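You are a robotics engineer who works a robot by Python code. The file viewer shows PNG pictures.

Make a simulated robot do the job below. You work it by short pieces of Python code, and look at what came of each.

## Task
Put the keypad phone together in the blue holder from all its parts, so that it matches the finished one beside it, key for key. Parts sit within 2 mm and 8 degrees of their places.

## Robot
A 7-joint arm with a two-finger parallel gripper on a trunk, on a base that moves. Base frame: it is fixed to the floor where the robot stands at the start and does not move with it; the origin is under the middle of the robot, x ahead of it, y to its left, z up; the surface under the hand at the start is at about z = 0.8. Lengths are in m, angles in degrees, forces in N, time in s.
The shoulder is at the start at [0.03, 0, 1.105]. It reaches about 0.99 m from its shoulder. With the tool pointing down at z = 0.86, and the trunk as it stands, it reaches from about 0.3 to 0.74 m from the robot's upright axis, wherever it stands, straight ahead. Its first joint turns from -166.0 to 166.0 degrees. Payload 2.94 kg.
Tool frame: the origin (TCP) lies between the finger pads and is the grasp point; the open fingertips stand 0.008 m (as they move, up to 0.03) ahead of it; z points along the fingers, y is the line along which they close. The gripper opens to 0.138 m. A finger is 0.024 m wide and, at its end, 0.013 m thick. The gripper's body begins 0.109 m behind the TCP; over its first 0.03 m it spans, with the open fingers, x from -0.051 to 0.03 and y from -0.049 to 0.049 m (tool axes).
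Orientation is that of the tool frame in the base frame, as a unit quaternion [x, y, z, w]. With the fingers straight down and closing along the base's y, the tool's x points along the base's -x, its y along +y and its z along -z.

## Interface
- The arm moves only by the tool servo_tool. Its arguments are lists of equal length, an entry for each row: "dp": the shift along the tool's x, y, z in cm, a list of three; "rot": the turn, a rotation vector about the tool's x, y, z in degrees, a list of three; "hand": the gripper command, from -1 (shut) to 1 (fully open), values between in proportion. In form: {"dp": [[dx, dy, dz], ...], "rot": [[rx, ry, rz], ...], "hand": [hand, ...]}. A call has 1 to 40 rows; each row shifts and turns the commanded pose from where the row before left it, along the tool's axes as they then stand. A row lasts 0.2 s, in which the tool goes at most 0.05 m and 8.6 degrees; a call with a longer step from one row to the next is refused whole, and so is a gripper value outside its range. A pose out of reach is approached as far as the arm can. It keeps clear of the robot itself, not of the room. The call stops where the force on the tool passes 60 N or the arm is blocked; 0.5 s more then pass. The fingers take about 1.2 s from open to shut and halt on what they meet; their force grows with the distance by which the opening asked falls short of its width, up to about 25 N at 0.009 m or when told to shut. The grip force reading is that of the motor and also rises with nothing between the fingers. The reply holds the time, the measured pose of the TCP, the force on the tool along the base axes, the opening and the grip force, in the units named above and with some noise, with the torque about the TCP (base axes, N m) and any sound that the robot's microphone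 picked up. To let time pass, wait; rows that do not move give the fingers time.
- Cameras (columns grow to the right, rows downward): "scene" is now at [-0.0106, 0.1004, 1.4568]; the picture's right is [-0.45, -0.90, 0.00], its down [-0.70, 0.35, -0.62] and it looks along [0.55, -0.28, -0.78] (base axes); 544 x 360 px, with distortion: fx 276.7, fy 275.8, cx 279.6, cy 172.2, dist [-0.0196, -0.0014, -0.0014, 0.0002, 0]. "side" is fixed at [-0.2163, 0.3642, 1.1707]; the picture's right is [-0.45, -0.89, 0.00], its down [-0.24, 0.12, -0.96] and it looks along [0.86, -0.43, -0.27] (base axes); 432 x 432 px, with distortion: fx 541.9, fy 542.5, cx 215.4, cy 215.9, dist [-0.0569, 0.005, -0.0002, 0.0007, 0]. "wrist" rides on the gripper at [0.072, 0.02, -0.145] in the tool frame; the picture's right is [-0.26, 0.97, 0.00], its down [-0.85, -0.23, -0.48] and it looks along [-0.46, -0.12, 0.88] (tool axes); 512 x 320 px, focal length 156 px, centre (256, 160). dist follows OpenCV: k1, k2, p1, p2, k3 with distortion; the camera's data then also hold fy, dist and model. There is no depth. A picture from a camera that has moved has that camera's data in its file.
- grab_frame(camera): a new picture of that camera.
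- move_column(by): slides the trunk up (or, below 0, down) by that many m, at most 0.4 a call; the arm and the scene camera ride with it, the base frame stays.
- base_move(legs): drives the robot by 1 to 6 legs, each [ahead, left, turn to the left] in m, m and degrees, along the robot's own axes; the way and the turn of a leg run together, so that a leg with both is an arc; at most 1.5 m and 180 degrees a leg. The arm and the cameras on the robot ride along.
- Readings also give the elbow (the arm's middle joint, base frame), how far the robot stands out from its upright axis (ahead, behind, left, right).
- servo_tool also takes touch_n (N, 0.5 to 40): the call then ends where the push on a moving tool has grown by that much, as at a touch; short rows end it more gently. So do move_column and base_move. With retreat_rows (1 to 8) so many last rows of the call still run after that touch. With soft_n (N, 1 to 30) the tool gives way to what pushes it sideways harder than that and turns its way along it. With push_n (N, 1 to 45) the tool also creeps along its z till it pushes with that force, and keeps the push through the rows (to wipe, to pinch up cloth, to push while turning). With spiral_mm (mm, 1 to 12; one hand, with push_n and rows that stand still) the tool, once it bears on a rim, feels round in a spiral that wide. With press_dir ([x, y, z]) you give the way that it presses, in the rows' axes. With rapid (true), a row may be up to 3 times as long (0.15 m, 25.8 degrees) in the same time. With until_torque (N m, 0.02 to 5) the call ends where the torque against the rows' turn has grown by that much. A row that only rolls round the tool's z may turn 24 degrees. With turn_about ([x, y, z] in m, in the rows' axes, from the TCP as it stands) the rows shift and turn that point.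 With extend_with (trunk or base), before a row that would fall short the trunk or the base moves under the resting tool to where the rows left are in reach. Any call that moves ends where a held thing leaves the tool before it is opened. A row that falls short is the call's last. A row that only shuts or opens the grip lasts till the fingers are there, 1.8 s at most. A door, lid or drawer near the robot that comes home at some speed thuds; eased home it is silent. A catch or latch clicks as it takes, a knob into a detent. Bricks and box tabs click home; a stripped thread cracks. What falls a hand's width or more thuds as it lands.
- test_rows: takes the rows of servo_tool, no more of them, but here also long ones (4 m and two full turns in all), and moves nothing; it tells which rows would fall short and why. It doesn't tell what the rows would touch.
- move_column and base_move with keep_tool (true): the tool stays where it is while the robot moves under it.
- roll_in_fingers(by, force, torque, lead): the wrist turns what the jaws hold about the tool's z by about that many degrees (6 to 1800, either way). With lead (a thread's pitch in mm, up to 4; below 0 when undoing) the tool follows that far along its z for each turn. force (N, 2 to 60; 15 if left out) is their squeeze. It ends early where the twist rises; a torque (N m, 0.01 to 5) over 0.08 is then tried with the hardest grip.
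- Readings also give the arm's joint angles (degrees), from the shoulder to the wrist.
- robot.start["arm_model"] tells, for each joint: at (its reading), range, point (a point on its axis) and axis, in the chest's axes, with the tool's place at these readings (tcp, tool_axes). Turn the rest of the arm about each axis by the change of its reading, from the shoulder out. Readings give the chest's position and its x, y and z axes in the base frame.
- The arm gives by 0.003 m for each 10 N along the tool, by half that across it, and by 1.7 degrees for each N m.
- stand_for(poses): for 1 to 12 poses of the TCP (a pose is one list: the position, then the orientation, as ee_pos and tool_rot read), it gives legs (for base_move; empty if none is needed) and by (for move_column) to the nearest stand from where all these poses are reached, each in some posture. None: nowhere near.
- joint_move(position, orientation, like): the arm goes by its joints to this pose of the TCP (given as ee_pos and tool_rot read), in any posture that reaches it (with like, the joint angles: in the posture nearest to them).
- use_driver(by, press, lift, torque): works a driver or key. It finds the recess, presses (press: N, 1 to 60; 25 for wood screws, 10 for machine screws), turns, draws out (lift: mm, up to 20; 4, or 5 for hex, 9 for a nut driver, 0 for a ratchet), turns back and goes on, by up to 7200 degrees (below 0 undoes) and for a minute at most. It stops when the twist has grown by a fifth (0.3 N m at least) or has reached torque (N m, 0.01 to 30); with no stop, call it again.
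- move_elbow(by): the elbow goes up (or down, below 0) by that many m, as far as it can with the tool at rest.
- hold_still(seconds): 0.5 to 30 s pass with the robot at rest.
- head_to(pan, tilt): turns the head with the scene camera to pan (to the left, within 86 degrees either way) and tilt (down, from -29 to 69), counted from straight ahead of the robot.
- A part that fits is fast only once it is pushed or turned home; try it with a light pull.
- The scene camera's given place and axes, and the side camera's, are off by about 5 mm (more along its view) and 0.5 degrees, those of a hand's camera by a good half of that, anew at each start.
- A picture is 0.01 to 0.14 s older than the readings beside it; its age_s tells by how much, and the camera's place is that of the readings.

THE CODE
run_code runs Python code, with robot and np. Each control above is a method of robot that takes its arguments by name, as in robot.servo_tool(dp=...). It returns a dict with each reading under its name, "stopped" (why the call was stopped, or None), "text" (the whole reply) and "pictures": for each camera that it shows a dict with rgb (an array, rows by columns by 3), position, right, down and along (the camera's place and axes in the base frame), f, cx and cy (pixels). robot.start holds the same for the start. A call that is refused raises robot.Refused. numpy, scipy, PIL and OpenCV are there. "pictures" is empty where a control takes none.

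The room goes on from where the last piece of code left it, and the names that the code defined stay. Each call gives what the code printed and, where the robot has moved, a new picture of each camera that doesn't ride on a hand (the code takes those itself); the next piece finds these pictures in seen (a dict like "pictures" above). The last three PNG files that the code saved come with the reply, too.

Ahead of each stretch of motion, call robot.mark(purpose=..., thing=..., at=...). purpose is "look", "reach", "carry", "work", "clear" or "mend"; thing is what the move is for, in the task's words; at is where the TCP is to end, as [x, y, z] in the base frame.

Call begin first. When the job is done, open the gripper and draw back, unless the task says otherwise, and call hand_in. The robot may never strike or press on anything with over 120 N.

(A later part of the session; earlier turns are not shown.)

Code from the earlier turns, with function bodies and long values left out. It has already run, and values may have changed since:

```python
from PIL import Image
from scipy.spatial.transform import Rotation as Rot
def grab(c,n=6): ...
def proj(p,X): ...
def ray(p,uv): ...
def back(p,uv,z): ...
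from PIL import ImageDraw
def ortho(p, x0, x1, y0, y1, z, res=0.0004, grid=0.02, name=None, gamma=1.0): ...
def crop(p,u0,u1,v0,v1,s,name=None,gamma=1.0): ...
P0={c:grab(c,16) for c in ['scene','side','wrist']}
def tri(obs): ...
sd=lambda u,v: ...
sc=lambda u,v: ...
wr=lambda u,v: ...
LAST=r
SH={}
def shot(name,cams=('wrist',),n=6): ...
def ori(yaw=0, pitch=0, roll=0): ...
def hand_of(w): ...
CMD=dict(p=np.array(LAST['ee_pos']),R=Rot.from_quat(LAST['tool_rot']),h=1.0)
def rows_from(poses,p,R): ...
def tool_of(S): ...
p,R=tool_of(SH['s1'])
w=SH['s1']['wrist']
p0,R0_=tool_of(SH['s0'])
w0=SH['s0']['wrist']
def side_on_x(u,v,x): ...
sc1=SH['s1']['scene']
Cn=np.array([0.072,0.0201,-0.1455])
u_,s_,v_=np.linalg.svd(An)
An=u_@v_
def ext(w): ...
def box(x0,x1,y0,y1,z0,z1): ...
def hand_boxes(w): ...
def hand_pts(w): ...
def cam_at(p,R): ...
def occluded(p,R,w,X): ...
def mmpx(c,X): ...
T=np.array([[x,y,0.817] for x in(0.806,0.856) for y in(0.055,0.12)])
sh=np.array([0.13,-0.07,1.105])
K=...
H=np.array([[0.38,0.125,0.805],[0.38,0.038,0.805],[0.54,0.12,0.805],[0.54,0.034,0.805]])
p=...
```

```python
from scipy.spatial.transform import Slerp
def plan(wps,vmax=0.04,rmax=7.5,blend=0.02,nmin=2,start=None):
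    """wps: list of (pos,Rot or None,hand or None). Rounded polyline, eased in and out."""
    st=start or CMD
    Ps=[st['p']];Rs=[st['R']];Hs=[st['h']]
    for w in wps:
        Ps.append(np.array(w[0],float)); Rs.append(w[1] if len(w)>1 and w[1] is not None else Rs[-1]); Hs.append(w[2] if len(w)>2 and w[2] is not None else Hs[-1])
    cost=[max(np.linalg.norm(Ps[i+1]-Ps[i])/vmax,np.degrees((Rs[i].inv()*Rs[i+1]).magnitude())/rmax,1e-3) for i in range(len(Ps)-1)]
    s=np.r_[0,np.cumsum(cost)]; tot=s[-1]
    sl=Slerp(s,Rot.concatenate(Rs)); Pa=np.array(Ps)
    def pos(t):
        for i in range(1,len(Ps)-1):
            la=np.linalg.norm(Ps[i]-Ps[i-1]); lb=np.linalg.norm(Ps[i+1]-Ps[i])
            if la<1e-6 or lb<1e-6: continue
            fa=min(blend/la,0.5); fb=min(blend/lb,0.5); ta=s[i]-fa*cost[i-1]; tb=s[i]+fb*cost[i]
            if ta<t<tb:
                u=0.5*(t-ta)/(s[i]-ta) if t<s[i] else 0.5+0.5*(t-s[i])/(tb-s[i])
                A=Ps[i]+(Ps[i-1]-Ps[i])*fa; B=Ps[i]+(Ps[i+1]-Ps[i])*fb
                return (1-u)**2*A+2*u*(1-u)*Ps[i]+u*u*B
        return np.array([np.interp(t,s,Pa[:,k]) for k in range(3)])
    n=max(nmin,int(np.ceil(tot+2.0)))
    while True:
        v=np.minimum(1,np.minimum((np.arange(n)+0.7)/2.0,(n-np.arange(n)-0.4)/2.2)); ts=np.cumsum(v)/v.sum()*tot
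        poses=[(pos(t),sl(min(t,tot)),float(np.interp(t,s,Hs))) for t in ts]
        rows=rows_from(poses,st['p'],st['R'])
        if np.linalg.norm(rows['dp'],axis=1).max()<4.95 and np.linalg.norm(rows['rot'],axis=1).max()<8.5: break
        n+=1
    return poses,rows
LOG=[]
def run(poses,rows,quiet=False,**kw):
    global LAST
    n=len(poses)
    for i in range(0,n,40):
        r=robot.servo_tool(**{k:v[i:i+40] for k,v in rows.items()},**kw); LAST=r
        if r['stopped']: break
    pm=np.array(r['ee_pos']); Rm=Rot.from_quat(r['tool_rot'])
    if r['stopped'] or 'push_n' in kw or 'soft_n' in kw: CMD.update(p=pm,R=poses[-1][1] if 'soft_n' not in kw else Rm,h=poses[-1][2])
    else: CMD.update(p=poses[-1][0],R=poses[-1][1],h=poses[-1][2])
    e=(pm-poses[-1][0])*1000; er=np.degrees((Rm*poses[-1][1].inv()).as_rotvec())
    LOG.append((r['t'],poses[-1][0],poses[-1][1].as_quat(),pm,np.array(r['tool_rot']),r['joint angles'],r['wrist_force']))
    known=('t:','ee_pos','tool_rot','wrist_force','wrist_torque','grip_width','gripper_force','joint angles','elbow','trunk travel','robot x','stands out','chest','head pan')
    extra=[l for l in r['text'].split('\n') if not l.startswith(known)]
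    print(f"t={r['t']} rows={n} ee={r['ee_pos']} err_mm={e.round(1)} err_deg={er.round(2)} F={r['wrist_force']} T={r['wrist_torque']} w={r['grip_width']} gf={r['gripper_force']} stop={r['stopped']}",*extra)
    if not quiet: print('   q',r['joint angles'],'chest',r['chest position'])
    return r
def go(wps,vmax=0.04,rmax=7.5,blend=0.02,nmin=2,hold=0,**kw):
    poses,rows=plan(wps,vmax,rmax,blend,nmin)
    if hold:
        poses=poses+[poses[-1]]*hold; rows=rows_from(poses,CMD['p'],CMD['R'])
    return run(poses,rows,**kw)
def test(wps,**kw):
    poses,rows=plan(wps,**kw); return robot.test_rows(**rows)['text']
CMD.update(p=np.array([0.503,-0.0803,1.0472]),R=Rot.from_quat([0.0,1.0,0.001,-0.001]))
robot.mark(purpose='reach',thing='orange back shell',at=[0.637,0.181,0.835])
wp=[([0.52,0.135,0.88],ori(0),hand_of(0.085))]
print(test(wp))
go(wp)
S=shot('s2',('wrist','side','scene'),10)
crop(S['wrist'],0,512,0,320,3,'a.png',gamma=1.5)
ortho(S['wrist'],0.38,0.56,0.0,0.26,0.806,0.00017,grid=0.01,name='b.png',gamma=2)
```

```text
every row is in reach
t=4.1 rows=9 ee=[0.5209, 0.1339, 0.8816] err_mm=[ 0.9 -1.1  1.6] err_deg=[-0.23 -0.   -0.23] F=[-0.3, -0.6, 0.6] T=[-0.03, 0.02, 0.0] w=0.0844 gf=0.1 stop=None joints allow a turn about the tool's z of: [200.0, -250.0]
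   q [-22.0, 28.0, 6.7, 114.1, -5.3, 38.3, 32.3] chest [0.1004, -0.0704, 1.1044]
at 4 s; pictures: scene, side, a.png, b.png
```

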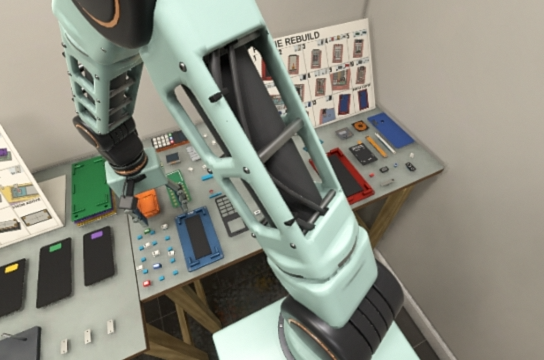

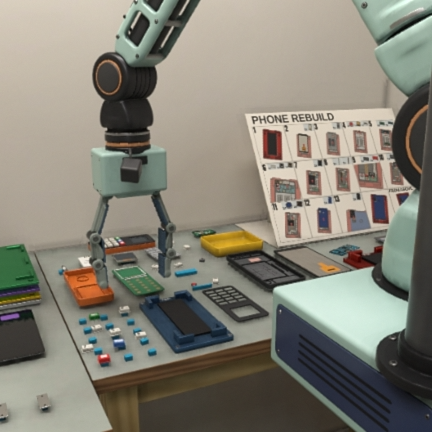

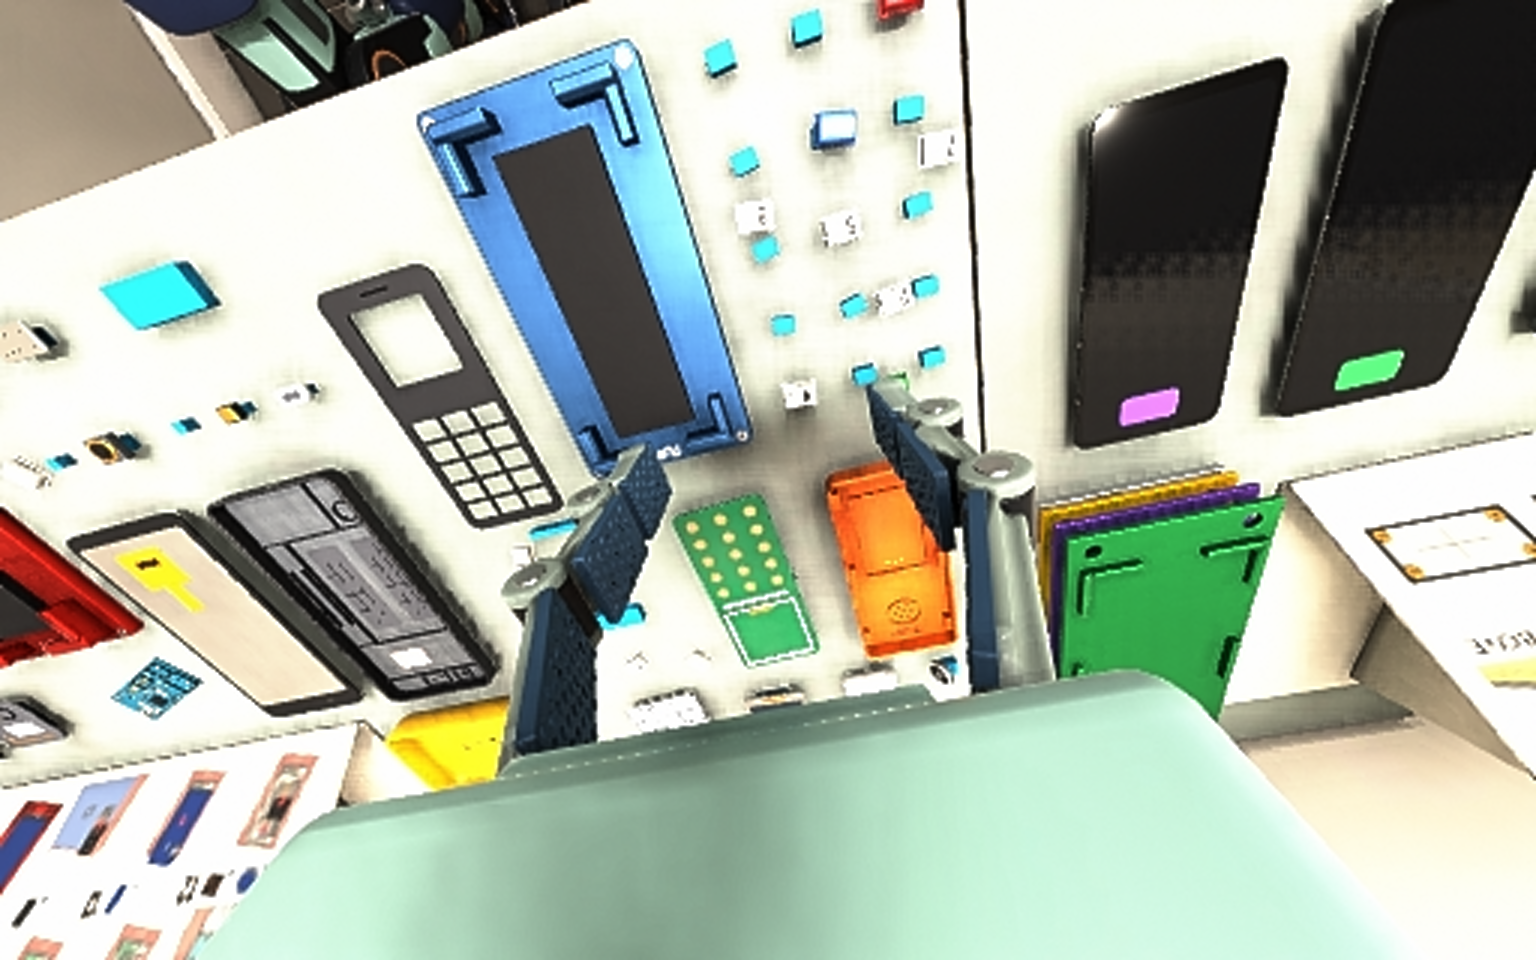

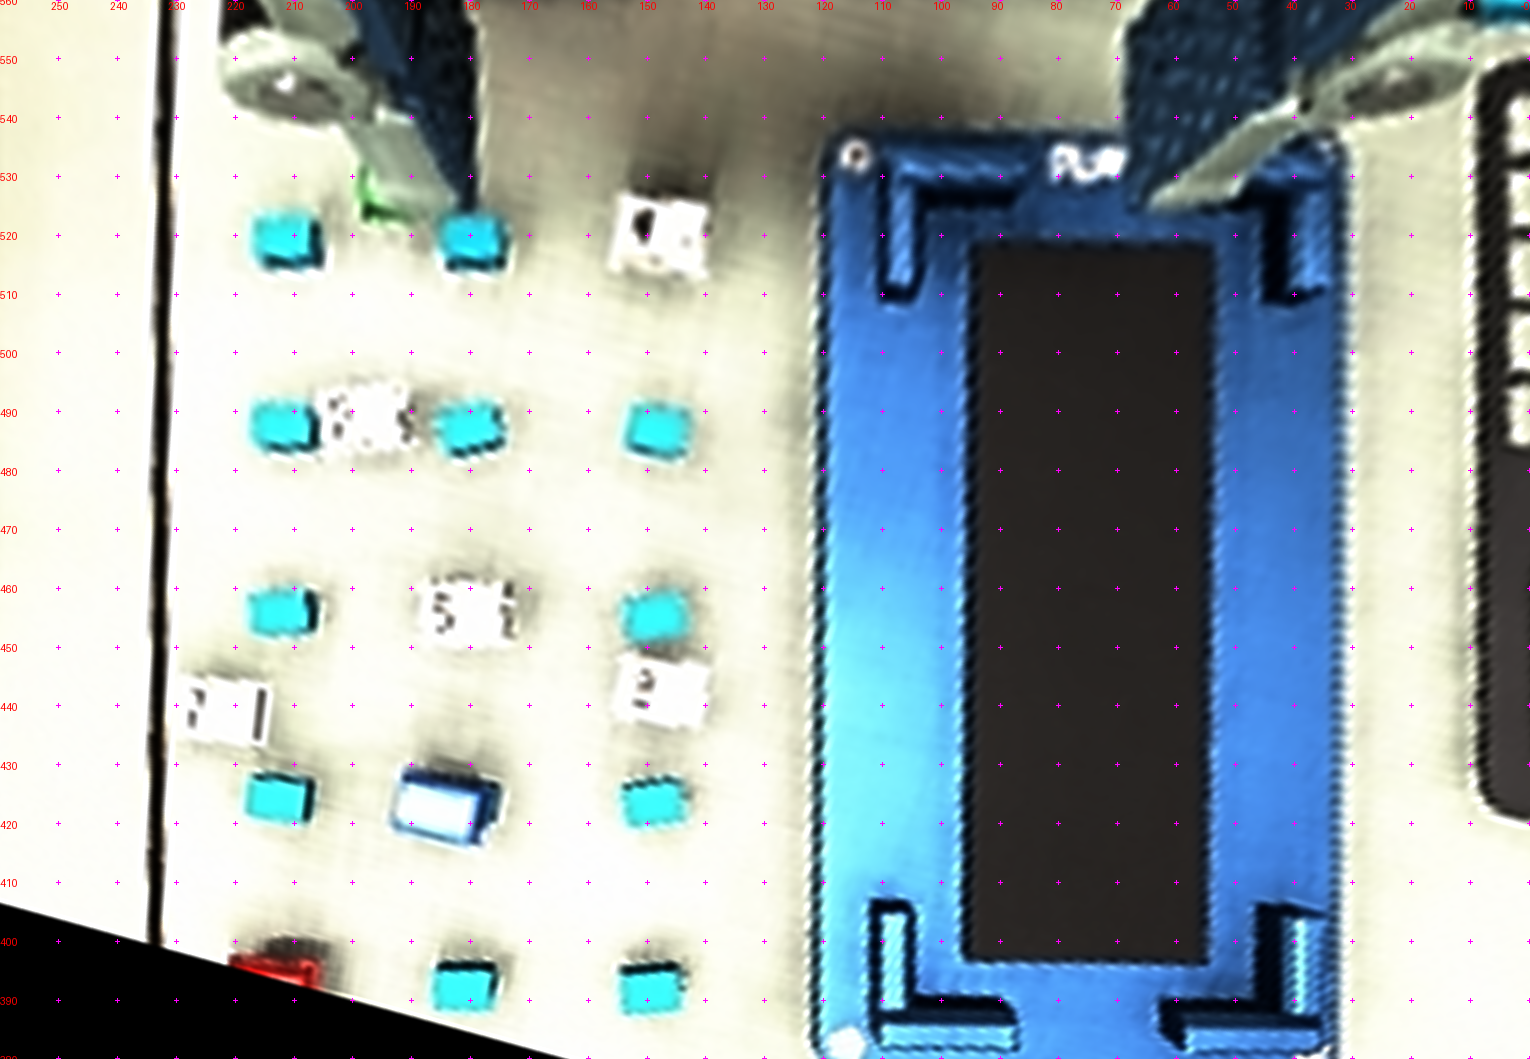

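```python
W=SH['s2']['wrist']
im=W['rgb'][30:140,235:330]
I=Image.fromarray(np.clip(im,0,255).astype(np.uint8)).resize((95*12,110*12),Image.NEAREST); I.save('a.png')
np.set_printoptions(linewidth=200,suppress=True)
print(W['rgb'][68:84,271:289,1].round().astype(int))
print(W['rgb'][124:138,258:274,1].round().astype(int))
f=[robot.grab_frame(camera='wrist')['pictures']['wrist']['rgb'].astype(float) for i in range(6)]
print(np.std(f,0)[150:250,100:400].mean(),[x.mean().round(2) for x in f])
crop(SH['s2']['side'],70,160,300,375,16,'b.png')
```

```text
[[254 254 253 252 249 248 248 249 249 248 248 250 252 253 253 250 254 254]
 [252 252 250 249 248 248 249 246 242 238 246 248 248 254 255 253 253 254]
 [252 252 252 249 249 243 242 248 244 255 255 255 255 255 255 254 253 253]
 [250 251 248 244 246 244 255 255 255 255 255 255 255 255 255 246 248 252]
 [250 247 250 255 255 255 255 255 255 255 255 255 181 255 255 255 249 250]
 [249 251 253 255 255 255 255 255 254 255 255 180 255 255 255 255 245 249]
 [245 245 206 191 255 255 255 254 254 254 255 155 255 255 255 255 237 244]
 [245 239 248 177 255 255 255 255 254 255 255 246 211 166 255 255 234 246]
 [238 228 242 153 255 255 255 255 255 255 255 255 255 220 255 255 235 248]
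 [231 223 231 191 205 255 255 255 254 254 254 255 191 152 255 255 255 246]
 [225 218 218 206 171 255 255 254 254 255 254 255 255 255 255 255 255 248]
 [220 224 216 255 254 255 254 255 255 255 255 255 255 253 197 252 246 249]
 [218 220 212 201 147 255 255 255 255 255 255 234 188 233 224 240 248 250]
 [219 219 218 217 131 255 253 210 238 203 188 196 220 240 236 240 249 250]
 [232 230 228 219 194 237 227 221 221 224 225 230 237 244 240 245 252 253]
 [238 234 232 230 237 239 232 217 231 236 234 233 236 243 247 251 252 253]]
[[246 247 248 240 237 231 224 234 235 233 229 238 243 243 248 248]
 [242 242 243 230 226 221 208 218 220 218 215 225 231 232 241 247]
 [241 242 244 227 224 222 209 209 216 219 210 210 253 255 237 243]
 [239 239 238 247 230 204 224 246 247 255 246 237 248 255 228 232]
 [226 225 255 255 255 255 255 248 216 243 251 253 255 255 226 230]
 [226 219 222 255 255 255 255 255 255 255 255 255 255 255 221 224]
 [215 205 211 255 255 255 255 254 254 255 155 253 255 255 216 218]
 [214 204 202 237 255 226 255 254 255 255  76 132 255 255 226 214]
 [207 200 200 223 255 255 254 255 255 255  98  97 255 255 224 222]
 [199 200 201 165 255 254 255 254 255 255 128 208 255 255 229 206]
 [194 196 199 193 255 255 255 255 255 255 255 255 255 255 229 201]
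 [190 188 190 185 255 255 255 254 194 168 110 136 135 189 192 201]
 [196 191 191 160 157 146 127 102 104 113 119 140 148 160 192 198]
 [187 180 177 170 130 125 126 114 119 123 127 146 153 158 188 195]]
3.89772494679522 [np.float64(184.62), np.float64(185.69), np.float64(178.23), np.float64(189.03), np.float64(182.5), np.float64(188.6)]
at 4 s; pictures: a.png, b.png
```

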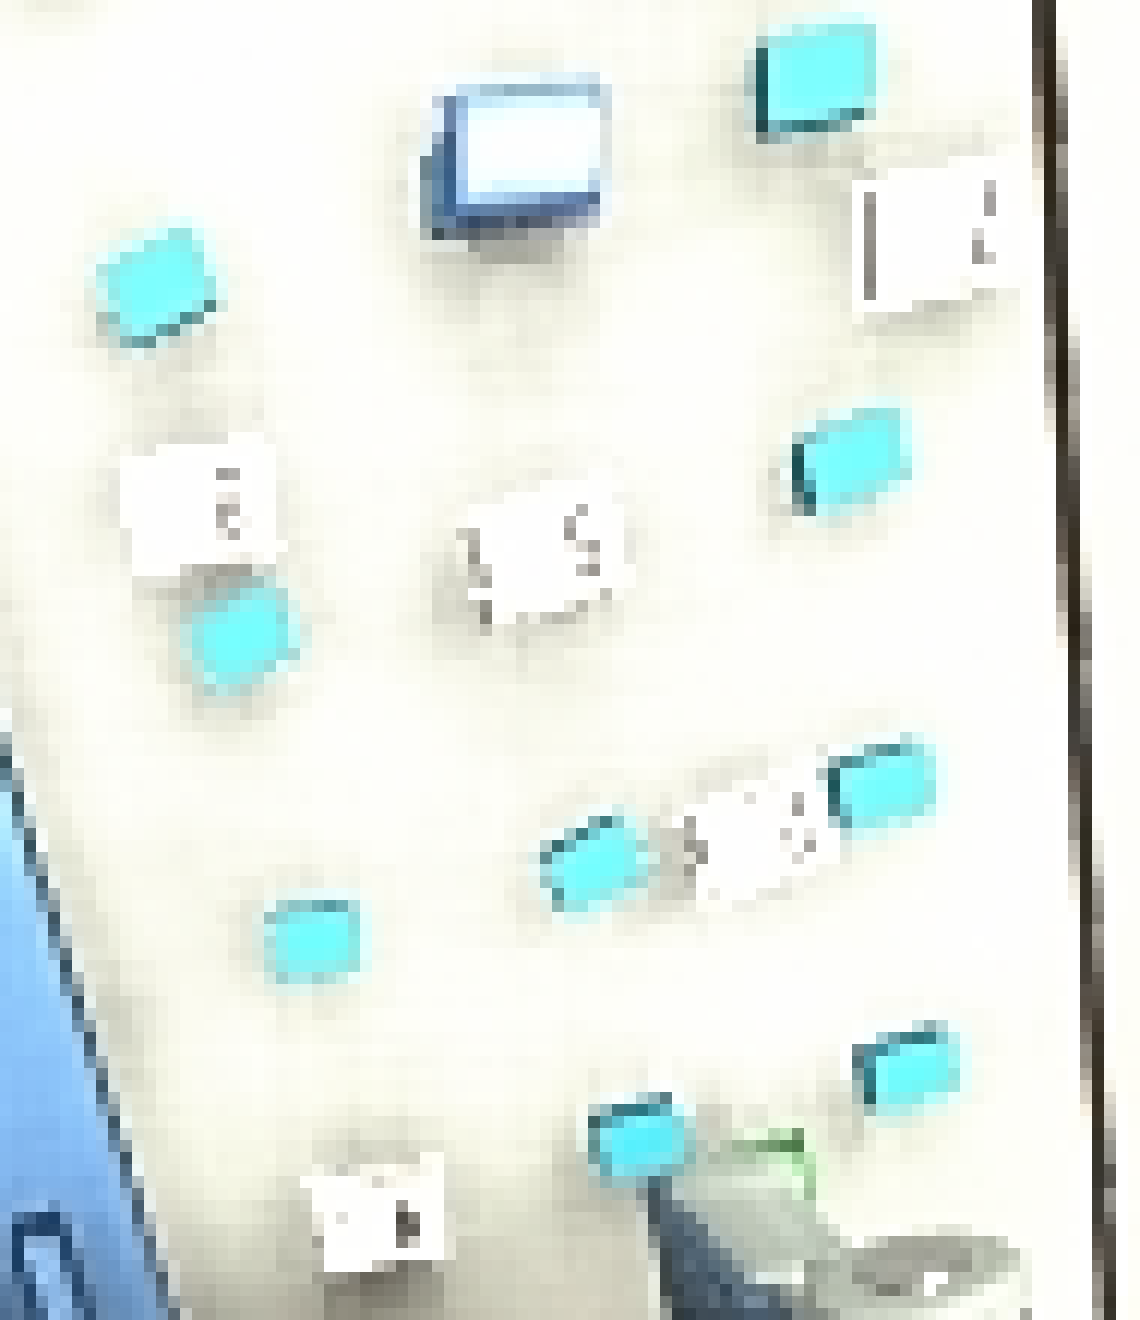

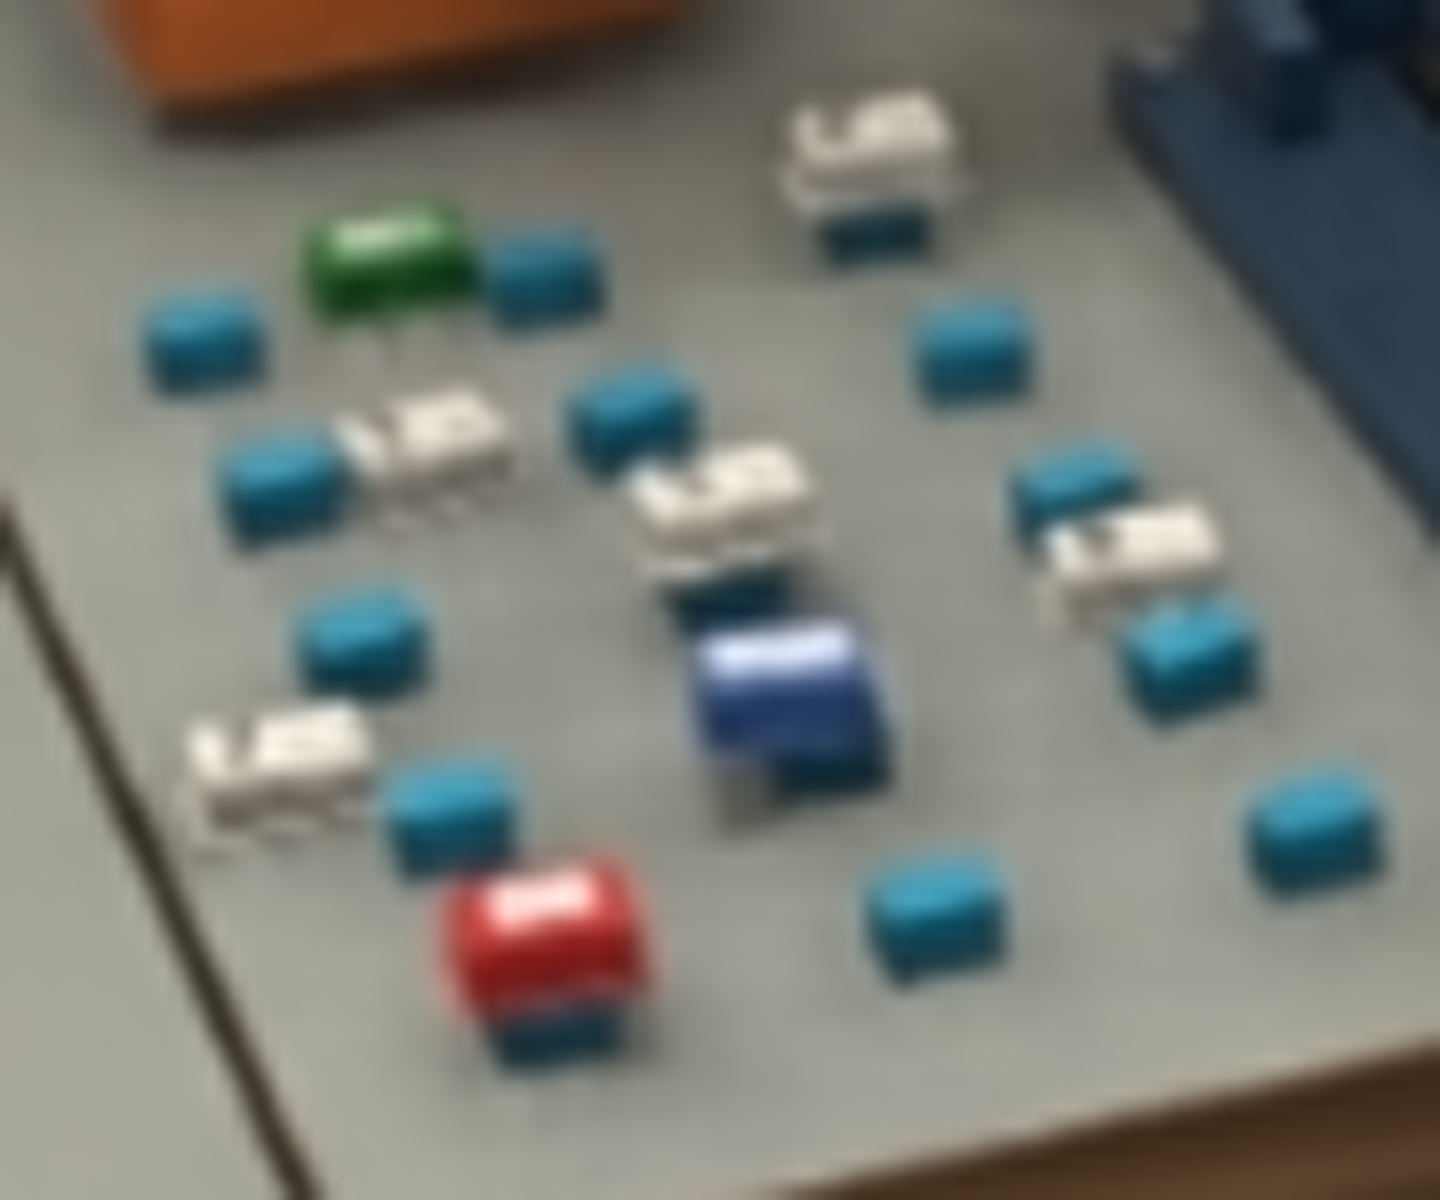

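```python
def hcat(ims,name=None):
    W_=sum(i.width for i in ims)+4*(len(ims)-1); H_=max(i.height for i in ims); I=Image.new('RGB',(W_,H_),(0,0,0)); x=0
    for i in ims: I.paste(i,(x,0)); x+=i.width+4
    if name: I.save(name)
    return I
def vcat(ims,name=None):
    H_=sum(i.height for i in ims)+4*(len(ims)-1); W_=max(i.width for i in ims); I=Image.new('RGB',(W_,H_),(0,0,0)); y=0
    for i in ims: I.paste(i,(0,y)); y+=i.height+4
    if name: I.save(name)
    return I
hcat([ortho(c,0.555,0.72,0.14,0.225,0.816,0.0002,grid=0.01) for c in (SH['s2']['wrist'],SH['s1']['wrist'],SH['s1']['scene'],P0['side'])],'a.png')
crop(P0['side'],55,175,228,312,13,'b.png')
```

```text
at 4 s; pictures: a.png, b.png
```

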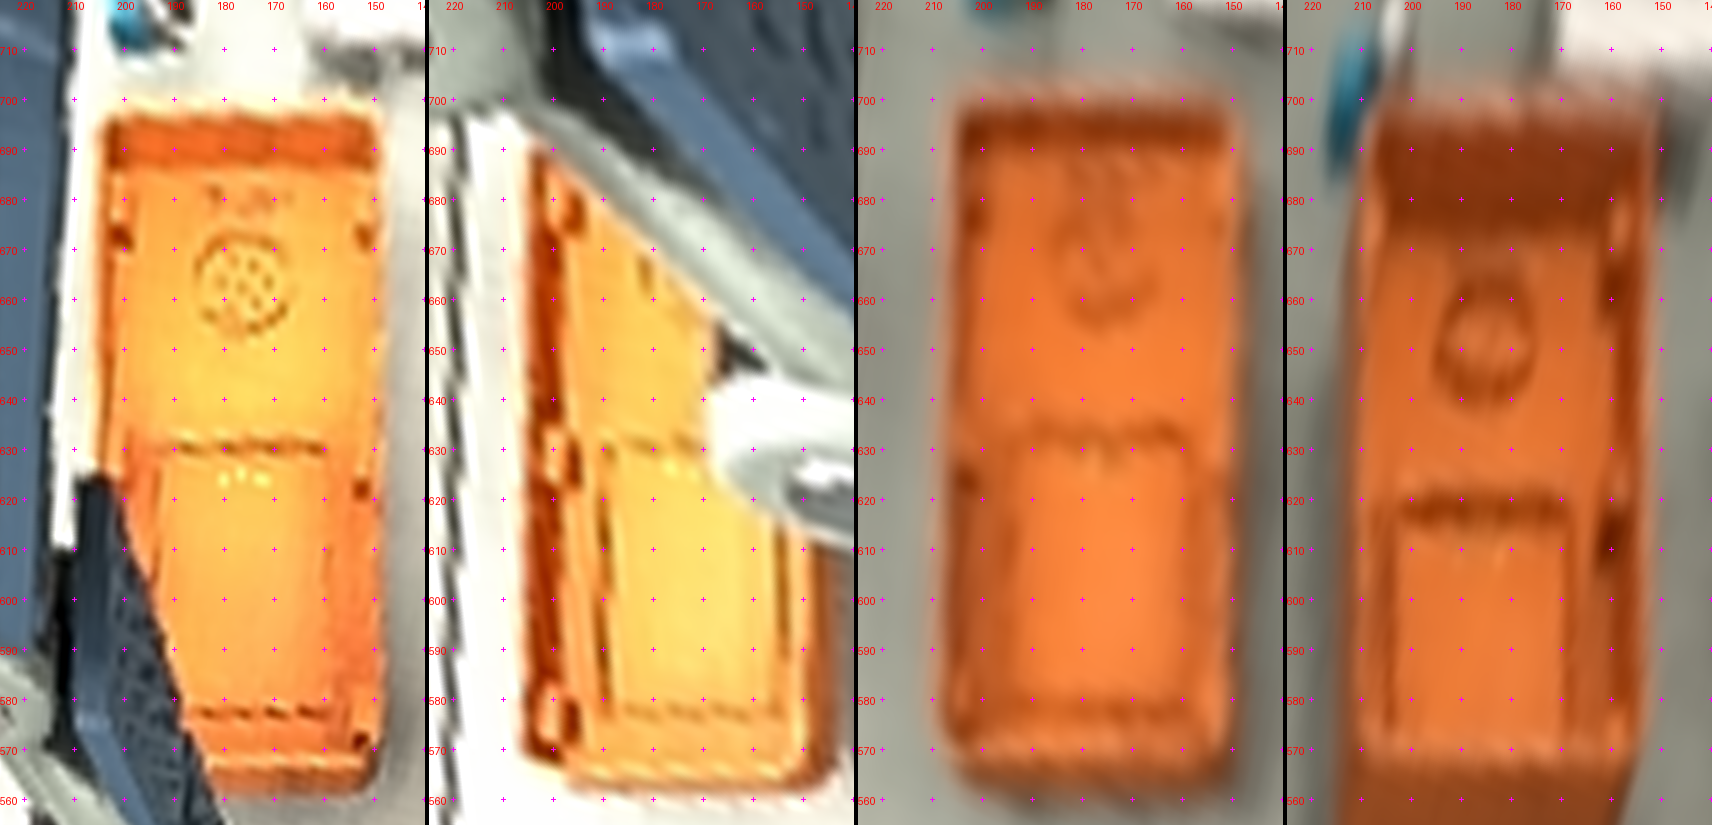

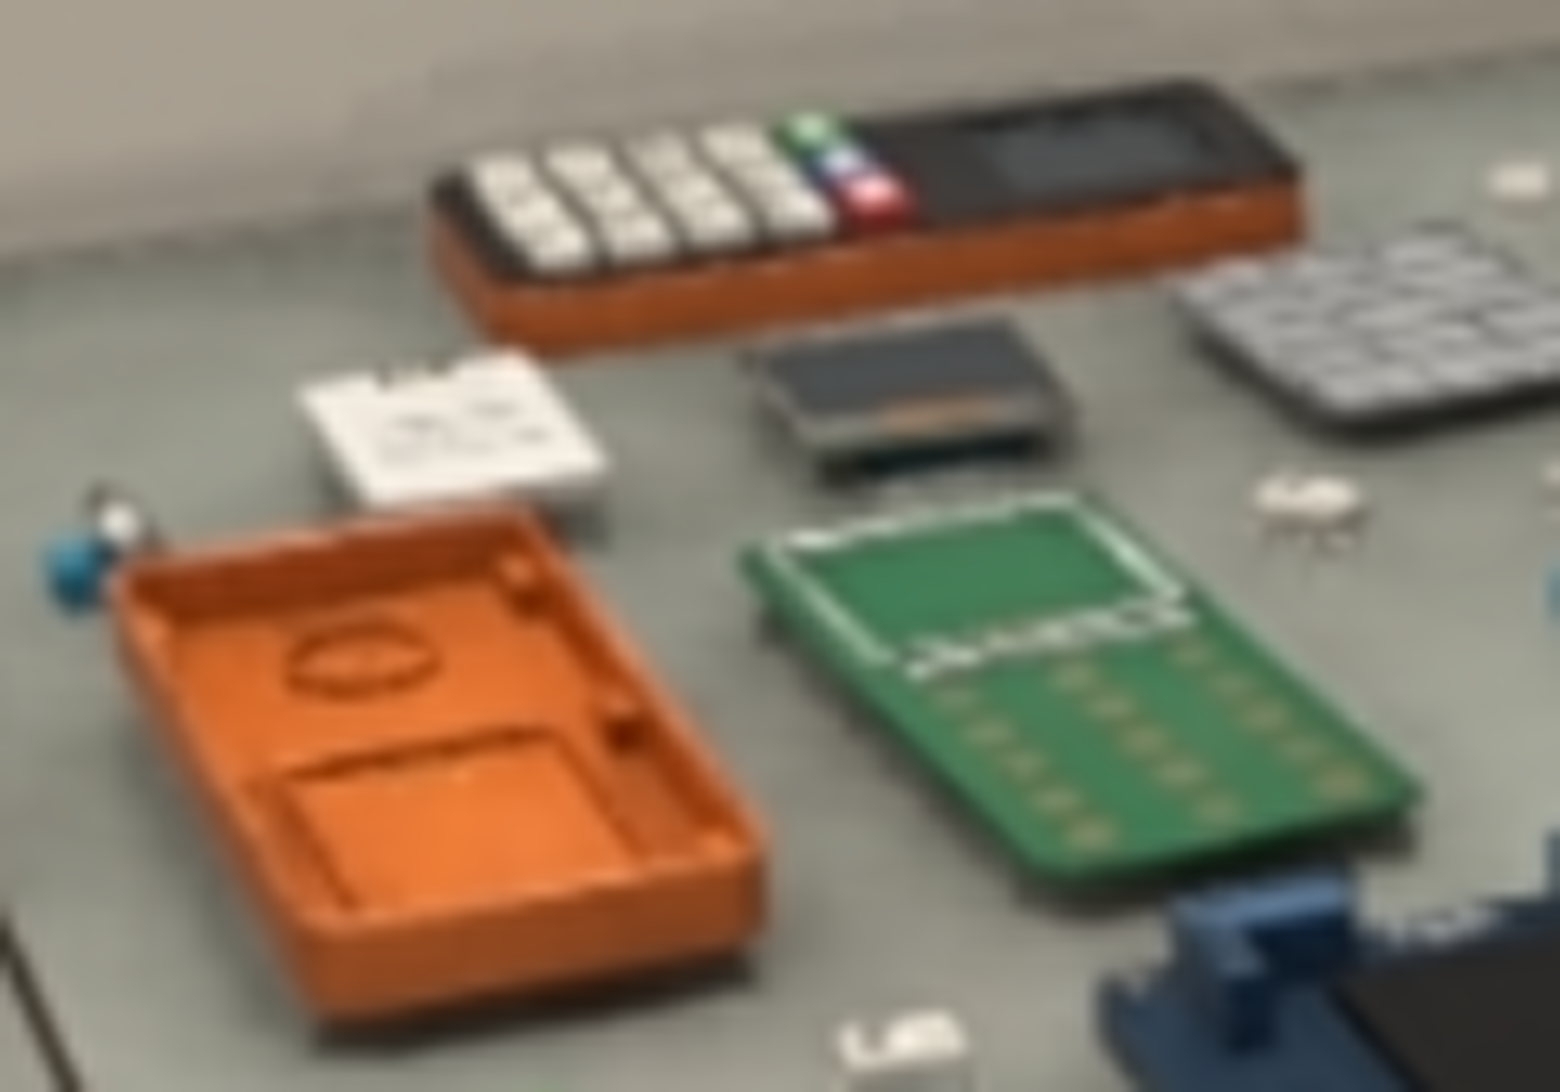

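```python
go([([0.631,0.177,0.862],ori(-0.5),hand_of(0.080))])
S=shot('s3',('wrist','side','scene'),10)
crop(S['wrist'],130,400,20,260,6,'a.png',gamma=1.5)
hcat([ortho(S['wrist'],0.555,0.80,0.13,0.225,0.816,0.0002,grid=0.01,gamma=1.5),ortho(S['wrist'],0.555,0.80,-0.05,0.13,0.806,0.0002,grid=0.01,gamma=2)],'b.png')
```

```text
t=5.9 rows=6 ee=[0.6319, 0.1765, 0.8619] err_mm=[ 0.9 -0.5 -0.1] err_deg=[-0.11  0.   -0.19] F=[0.0, -1.0, -0.6] T=[0.04, -0.02, 0.01] w=0.0806 gf=0.0 stop=None joints allow a turn about the tool's z of: [180.0, -240.0]
   q [-22.3, 43.9, 5.8, 87.8, -5.6, 48.7, 30.9] chest [0.1004, -0.0704, 1.1044]
at 6 s; pictures: scene, side, a.png, b.png
```

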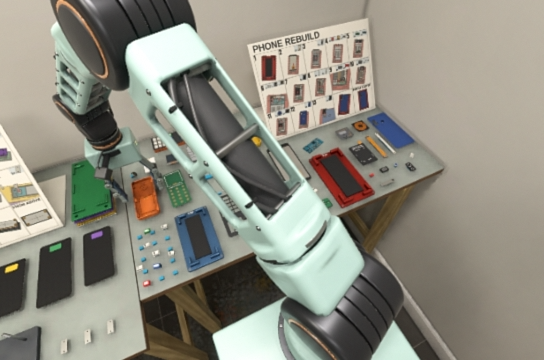

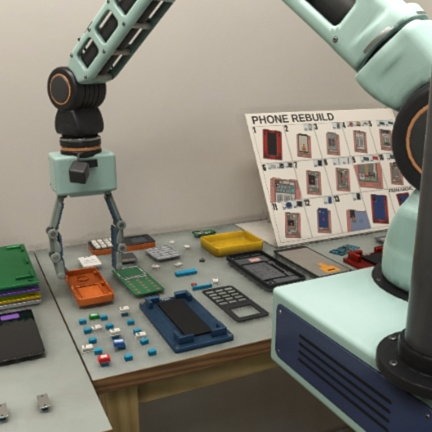

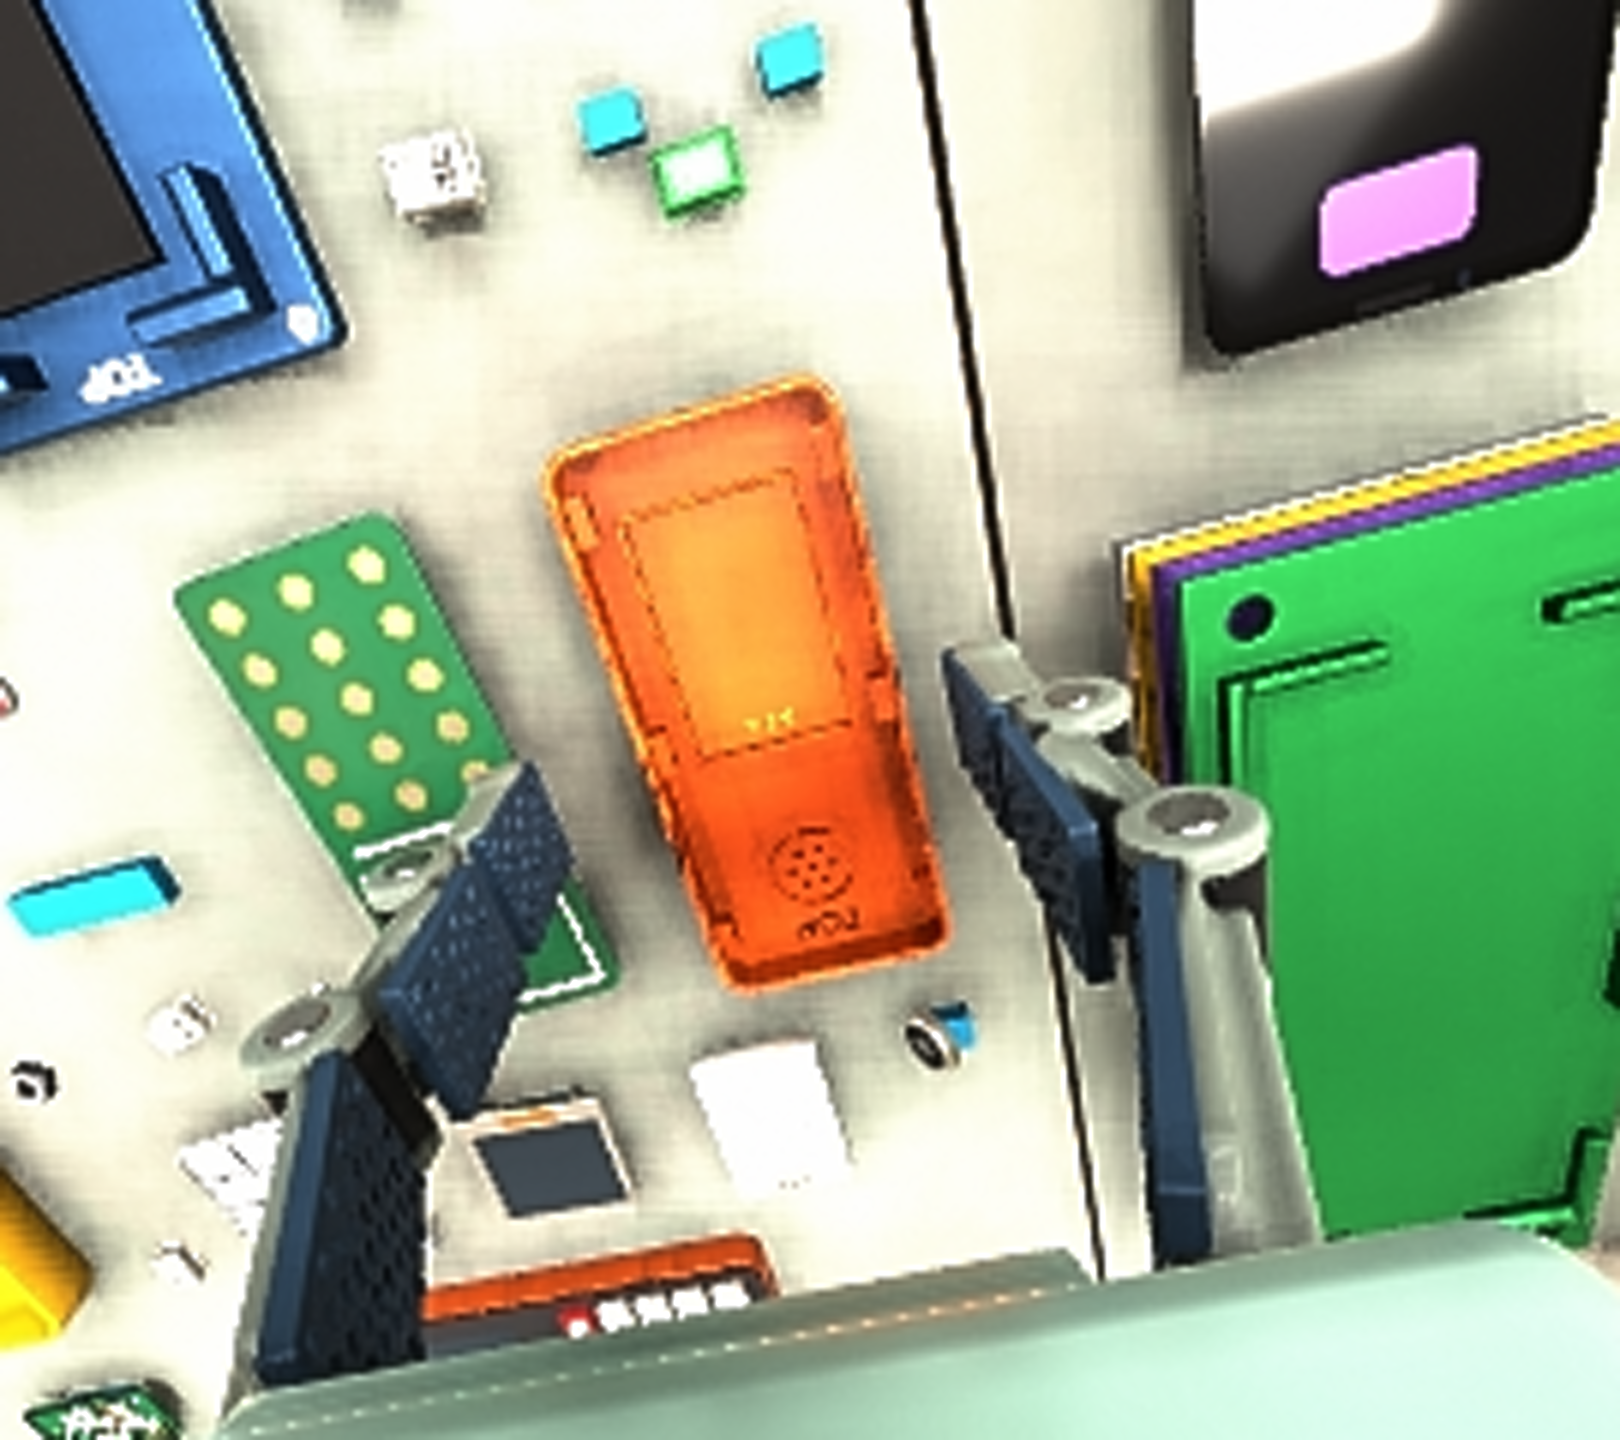

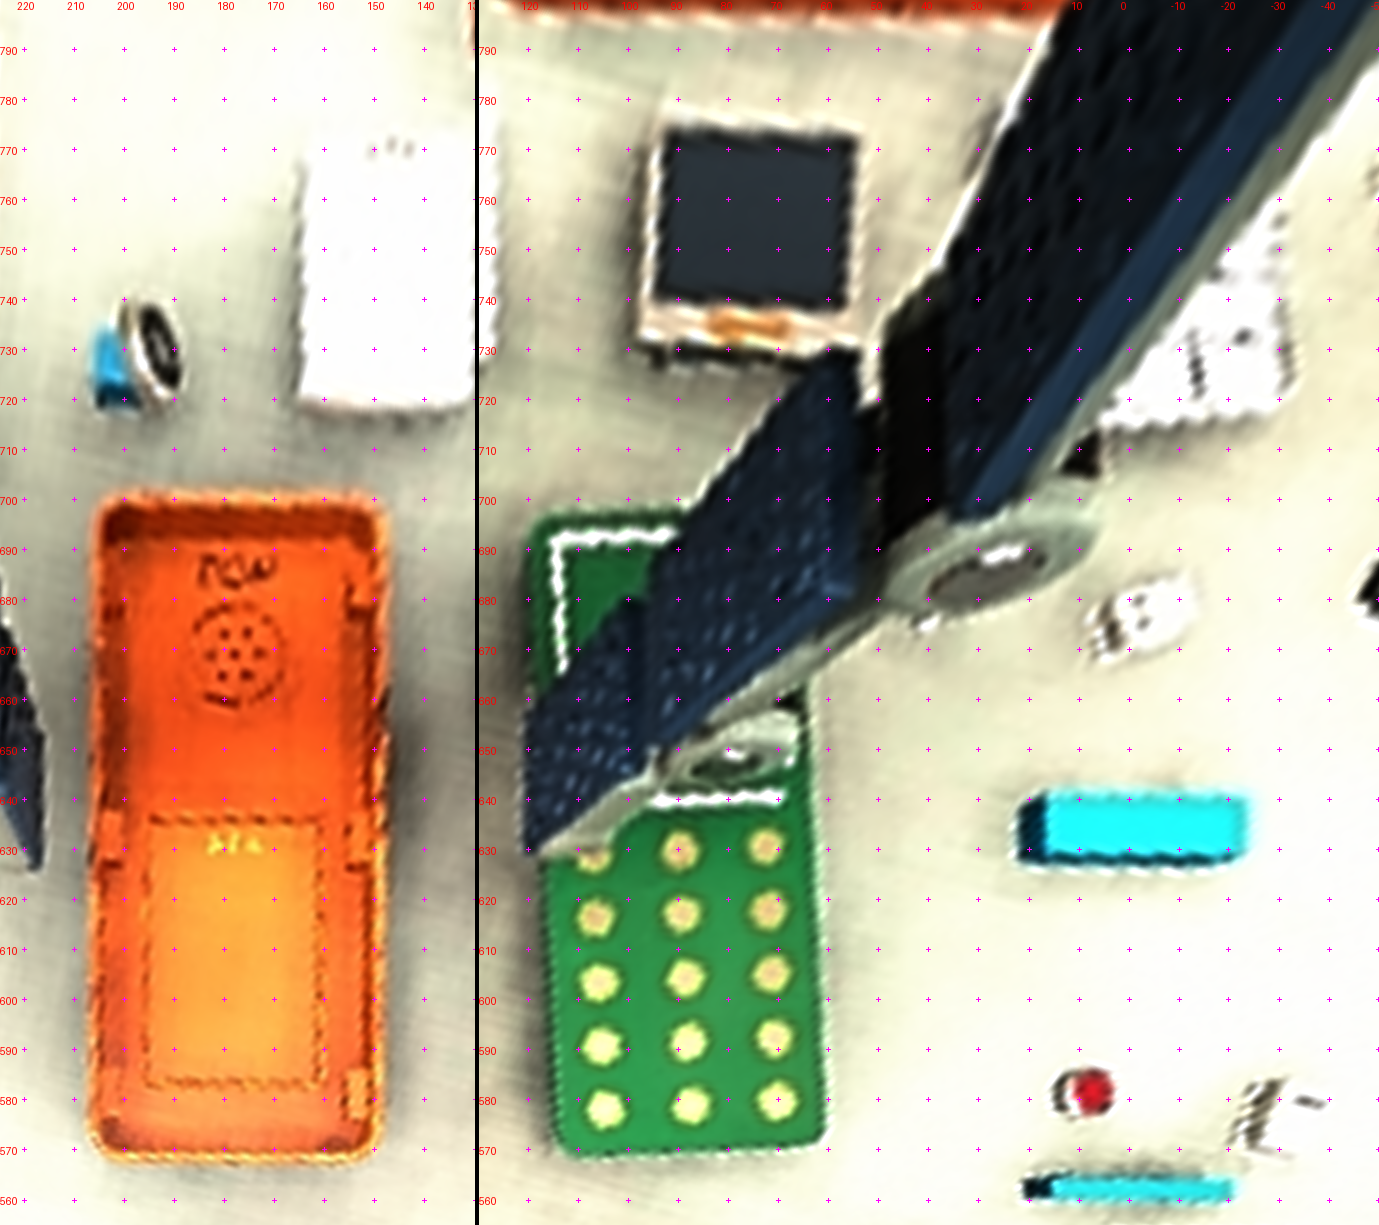

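```python
from scipy import ndimage as ndi
from scipy.optimize import least_squares
def sample(p,X,order=1):
    uv=proj(p,X); return np.stack([ndi.map_coordinates(p['rgb'][...,k],[uv[...,1],uv[...,0]],order=order,mode='nearest') for k in range(3)],-1)
def blob(p,X0,kind,rad,it=3):
    X=np.array(X0,float); g=np.arange(-rad,rad+1e-9,0.0002)
    dx,dy=np.meshgrid(g,g,indexing='ij'); m=(dx**2+dy**2)<=rad**2
    for i in range(it):
        Xs=np.stack([X[0]+dx,X[1]+dy,np.full_like(dx,X[2])],-1); uv=proj(p,Xs)
        if uv[...,0].min()<0 or uv[...,0].max()>p['rgb'].shape[1]-1 or uv[...,1].min()<0 or uv[...,1].max()>p['rgb'].shape[0]-1: return None
        c=sample(p,Xs)
        if kind=='pad':
            v=c[...,0]; lo=np.percentile(v[m],25); hi=np.percentile(v[m],92); 
            if hi-lo<60: return None
            wgt=np.clip((v-lo)/(hi-lo)*2.5-0.75,0,1)*m
        elif kind=='stand':
            wgt=np.clip((np.minimum(c[...,1],c[...,2])-c[...,0]-35)/30,0,1)*np.clip((c[...,2]-170)/50,0,1)*m
        if wgt.sum()<50: return None
        X[0]+=(wgt*dx).sum()/wgt.sum(); X[1]+=(wgt*dy).sum()/wgt.sum()
    return X,wgt.sum()*0.04
LM={}
for i in range(5):
    for j in range(3): LM[f'pad{i}{j}']=('pad',np.array([0.5783+0.0128*i+0.0007*j,0.105+0.0006*i-0.0172*j,0.806]),0.0058)
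for i,x in enumerate([0.392,0.424,0.456,0.487,0.519]):
    for j,y in enumerate([0.212,0.180,0.148]):
        if (i,j) in((0,0),(1,1),(2,1),(4,2)): continue
        LM[f'st{i}{j}']=('stand',np.array([x,y,0.805]),0.0095)
LM['stA']=('stand',np.array([0.634,-0.004,0.805]),0.028); LM['stB']=('stand',np.array([0.561,-0.002,0.805]),0.026); LM['stC']=('stand',np.array([0.402,-0.113,0.805]),0.034)
OBS={}
def detect(name,keys=None,cam=None):
    S=SH[name]; p=cam or S['wrist']; o={}
    for k,(kind,X,rad) in LM.items():
        if keys is not None and k not in keys: continue
        if (X-p['position'])@p['along']<0.05: continue
        ring=X+np.array([[1,0,0],[-1,0,0],[0,1,0],[0,-1,0],[0,0,0]])*rad*1.2
        if occluded(S['ee'],Rot.from_quat(S['q']),S['w'],ring).any(): continue
        b=blob(p,X,kind,rad)
        if b is None: continue
        o[k]=(proj(p,b[0]),b[0],b[1])
    OBS[name]=o; return o
for n in ['s0','s1','s2','s3']:
    o=detect(n); print(n,{k:(((v[1]-LM[k][1])[:2]*1000).round(1).tolist(),round(v[2])) for k,v in o.items()})
def overlay(p,lines,u0,u1,v0,v1,s,gamma=1.0,name=None,col=(255,0,255)):
    I=crop(p,u0,u1,v0,v1,s,gamma=gamma); d=ImageDraw.Draw(I)
    for L in lines:
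        uv=(proj(p,np.array(L))-[u0,v0]+0.5)*s-0.5
        if len(uv)==1: u,v=uv[0]; d.line([u-4,v,u+4,v],fill=col); d.line([u,v-4,u,v+4],fill=col)
        else: d.line([tuple(x) for x in uv],fill=col,width=1)
    if name: I.save(name)
    return I
def pad_lines(S,w=None):
    w=w or S['w']; e=ext(w); R=Rot.from_quat(S['q'])
    return [S['ee']+R.apply([[0.012,s*w/2,e-0.03],[0.012,s*w/2,e],[-0.012,s*w/2,e],[-0.012,s*w/2,e-0.03]]) for s in(1,-1)]
vcat([overlay(SH[n]['wrist'],pad_lines(SH[n]),155,345,115,200,8,gamma=0.7) for n in('s1','s3')],'a.png')
```

```text
s0 {'pad00': ([-1.4, 3.3], 38), 'pad01': ([-0.6, 3.8], 36), 'pad02': ([-1.6, 4.1], 36), 'pad10': ([-1.2, 3.4], 40), 'pad12': ([-0.9, 3.8], 39), 'pad20': ([-2.3, 3.5], 37), 'pad21': ([-1.6, 3.4], 36), 'pad30': ([-1.4, 3.5], 38), 'pad31': ([-2.3, 3.7], 35), 'pad32': ([-1.6, 3.6], 37), 'st01': ([-0.7, 3.9], 60), 'st02': ([-1.0, 3.5], 64), 'st10': ([-0.6, 3.1], 69), 'st12': ([-1.1, 3.6], 65), 'st20': ([-1.0, 2.9], 62), 'st22': ([-1.0, 3.2], 63), 'st30': ([0.4, 2.3], 66), 'stA': ([-1.3, 4.1], 546), 'stB': ([-0.6, 3.1], 121), 'stC': ([0.4, 0.5], 801)}
s1 {'pad00': ([-2.4, 1.8], 41), 'st01': ([-1.5, 1.6], 68), 'st02': ([-1.9, 1.9], 66), 'st10': ([-1.2, 1.0], 63), 'st12': ([-2.1, 1.4], 60), 'st20': ([-1.7, 0.9], 65), 'st22': ([-2.3, 0.7], 68), 'st30': ([-0.8, 0.7], 68), 'st31': ([-1.2, 0.3], 70), 'st32': ([-1.2, 0.6], 61), 'st40': ([-1.0, -0.3], 68), 'st41': ([-1.1, -0.1], 68), 'stA': ([-2.0, 1.6], 549), 'stB': ([-1.2, 0.8], 149), 'stC': ([-0.9, -1.8], 767)}
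s2 {'pad00': ([-0.6, 0.5], 36), 'pad01': ([-0.2, 0.3], 37), 'pad02': ([-0.1, 0.6], 38), 'pad10': ([-0.8, 0.2], 36), 'pad11': ([-0.3, 0.5], 36), 'pad12': ([-0.6, 0.4], 35), 'pad20': ([-0.7, 0.5], 37), 'pad21': ([-0.8, 0.2], 36), 'pad22': ([-0.5, 0.3], 36), 'pad30': ([-1.1, 0.5], 37), 'pad31': ([-0.7, 0.6], 37), 'pad32': ([-0.9, 0.4], 36), 'pad40': ([-0.9, 0.3], 38), 'pad41': ([-1.0, 0.5], 37), 'pad42': ([-1.0, 0.2], 37), 'st02': ([-1.0, 1.4], 69), 'st10': ([-0.2, 1.5], 66), 'st12': ([-0.9, 1.0], 69), 'st20': ([-0.1, 1.0], 71), 'st22': ([-0.8, 0.7], 76), 'st30': ([1.0, 0.7], 71), 'st31': ([0.7, 0.6], 71), 'st32': ([0.1, 0.3], 76), 'st40': ([1.1, 0.4], 70), 'st41': ([0.9, 0.3], 70), 'stC': ([-0.2, -5.3], 784)}
s3 {'pad00': ([-0.2, -0.2], 40), 'pad01': ([-0.0, -0.2], 39), 'pad02': ([0.1, -0.2], 41), 'pad10': ([-0.3, -0.1], 40), 'pad11': ([-0.1, -0.2], 39), 'pad12': ([-0.1, -0.3], 38), 'pad20': ([-0.4, -0.2], 41), 'pad21': ([-0.2, -0.3], 38), 'pad22': ([-0.0, -0.3], 39), 'pad30': ([-0.3, -0.1], 39), 'pad31': ([-0.2, -0.2], 37), 'pad32': ([-0.1, -0.3], 39), 'pad42': ([-0.1, -0.3], 36), 'st40': ([2.2, 0.6], 68), 'st41': ([1.8, 0.3], 68), 'stA': ([1.5, -0.5], 525), 'stB': ([1.2, -1.6], 171)}
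at 6 s; pictures: a.png
```

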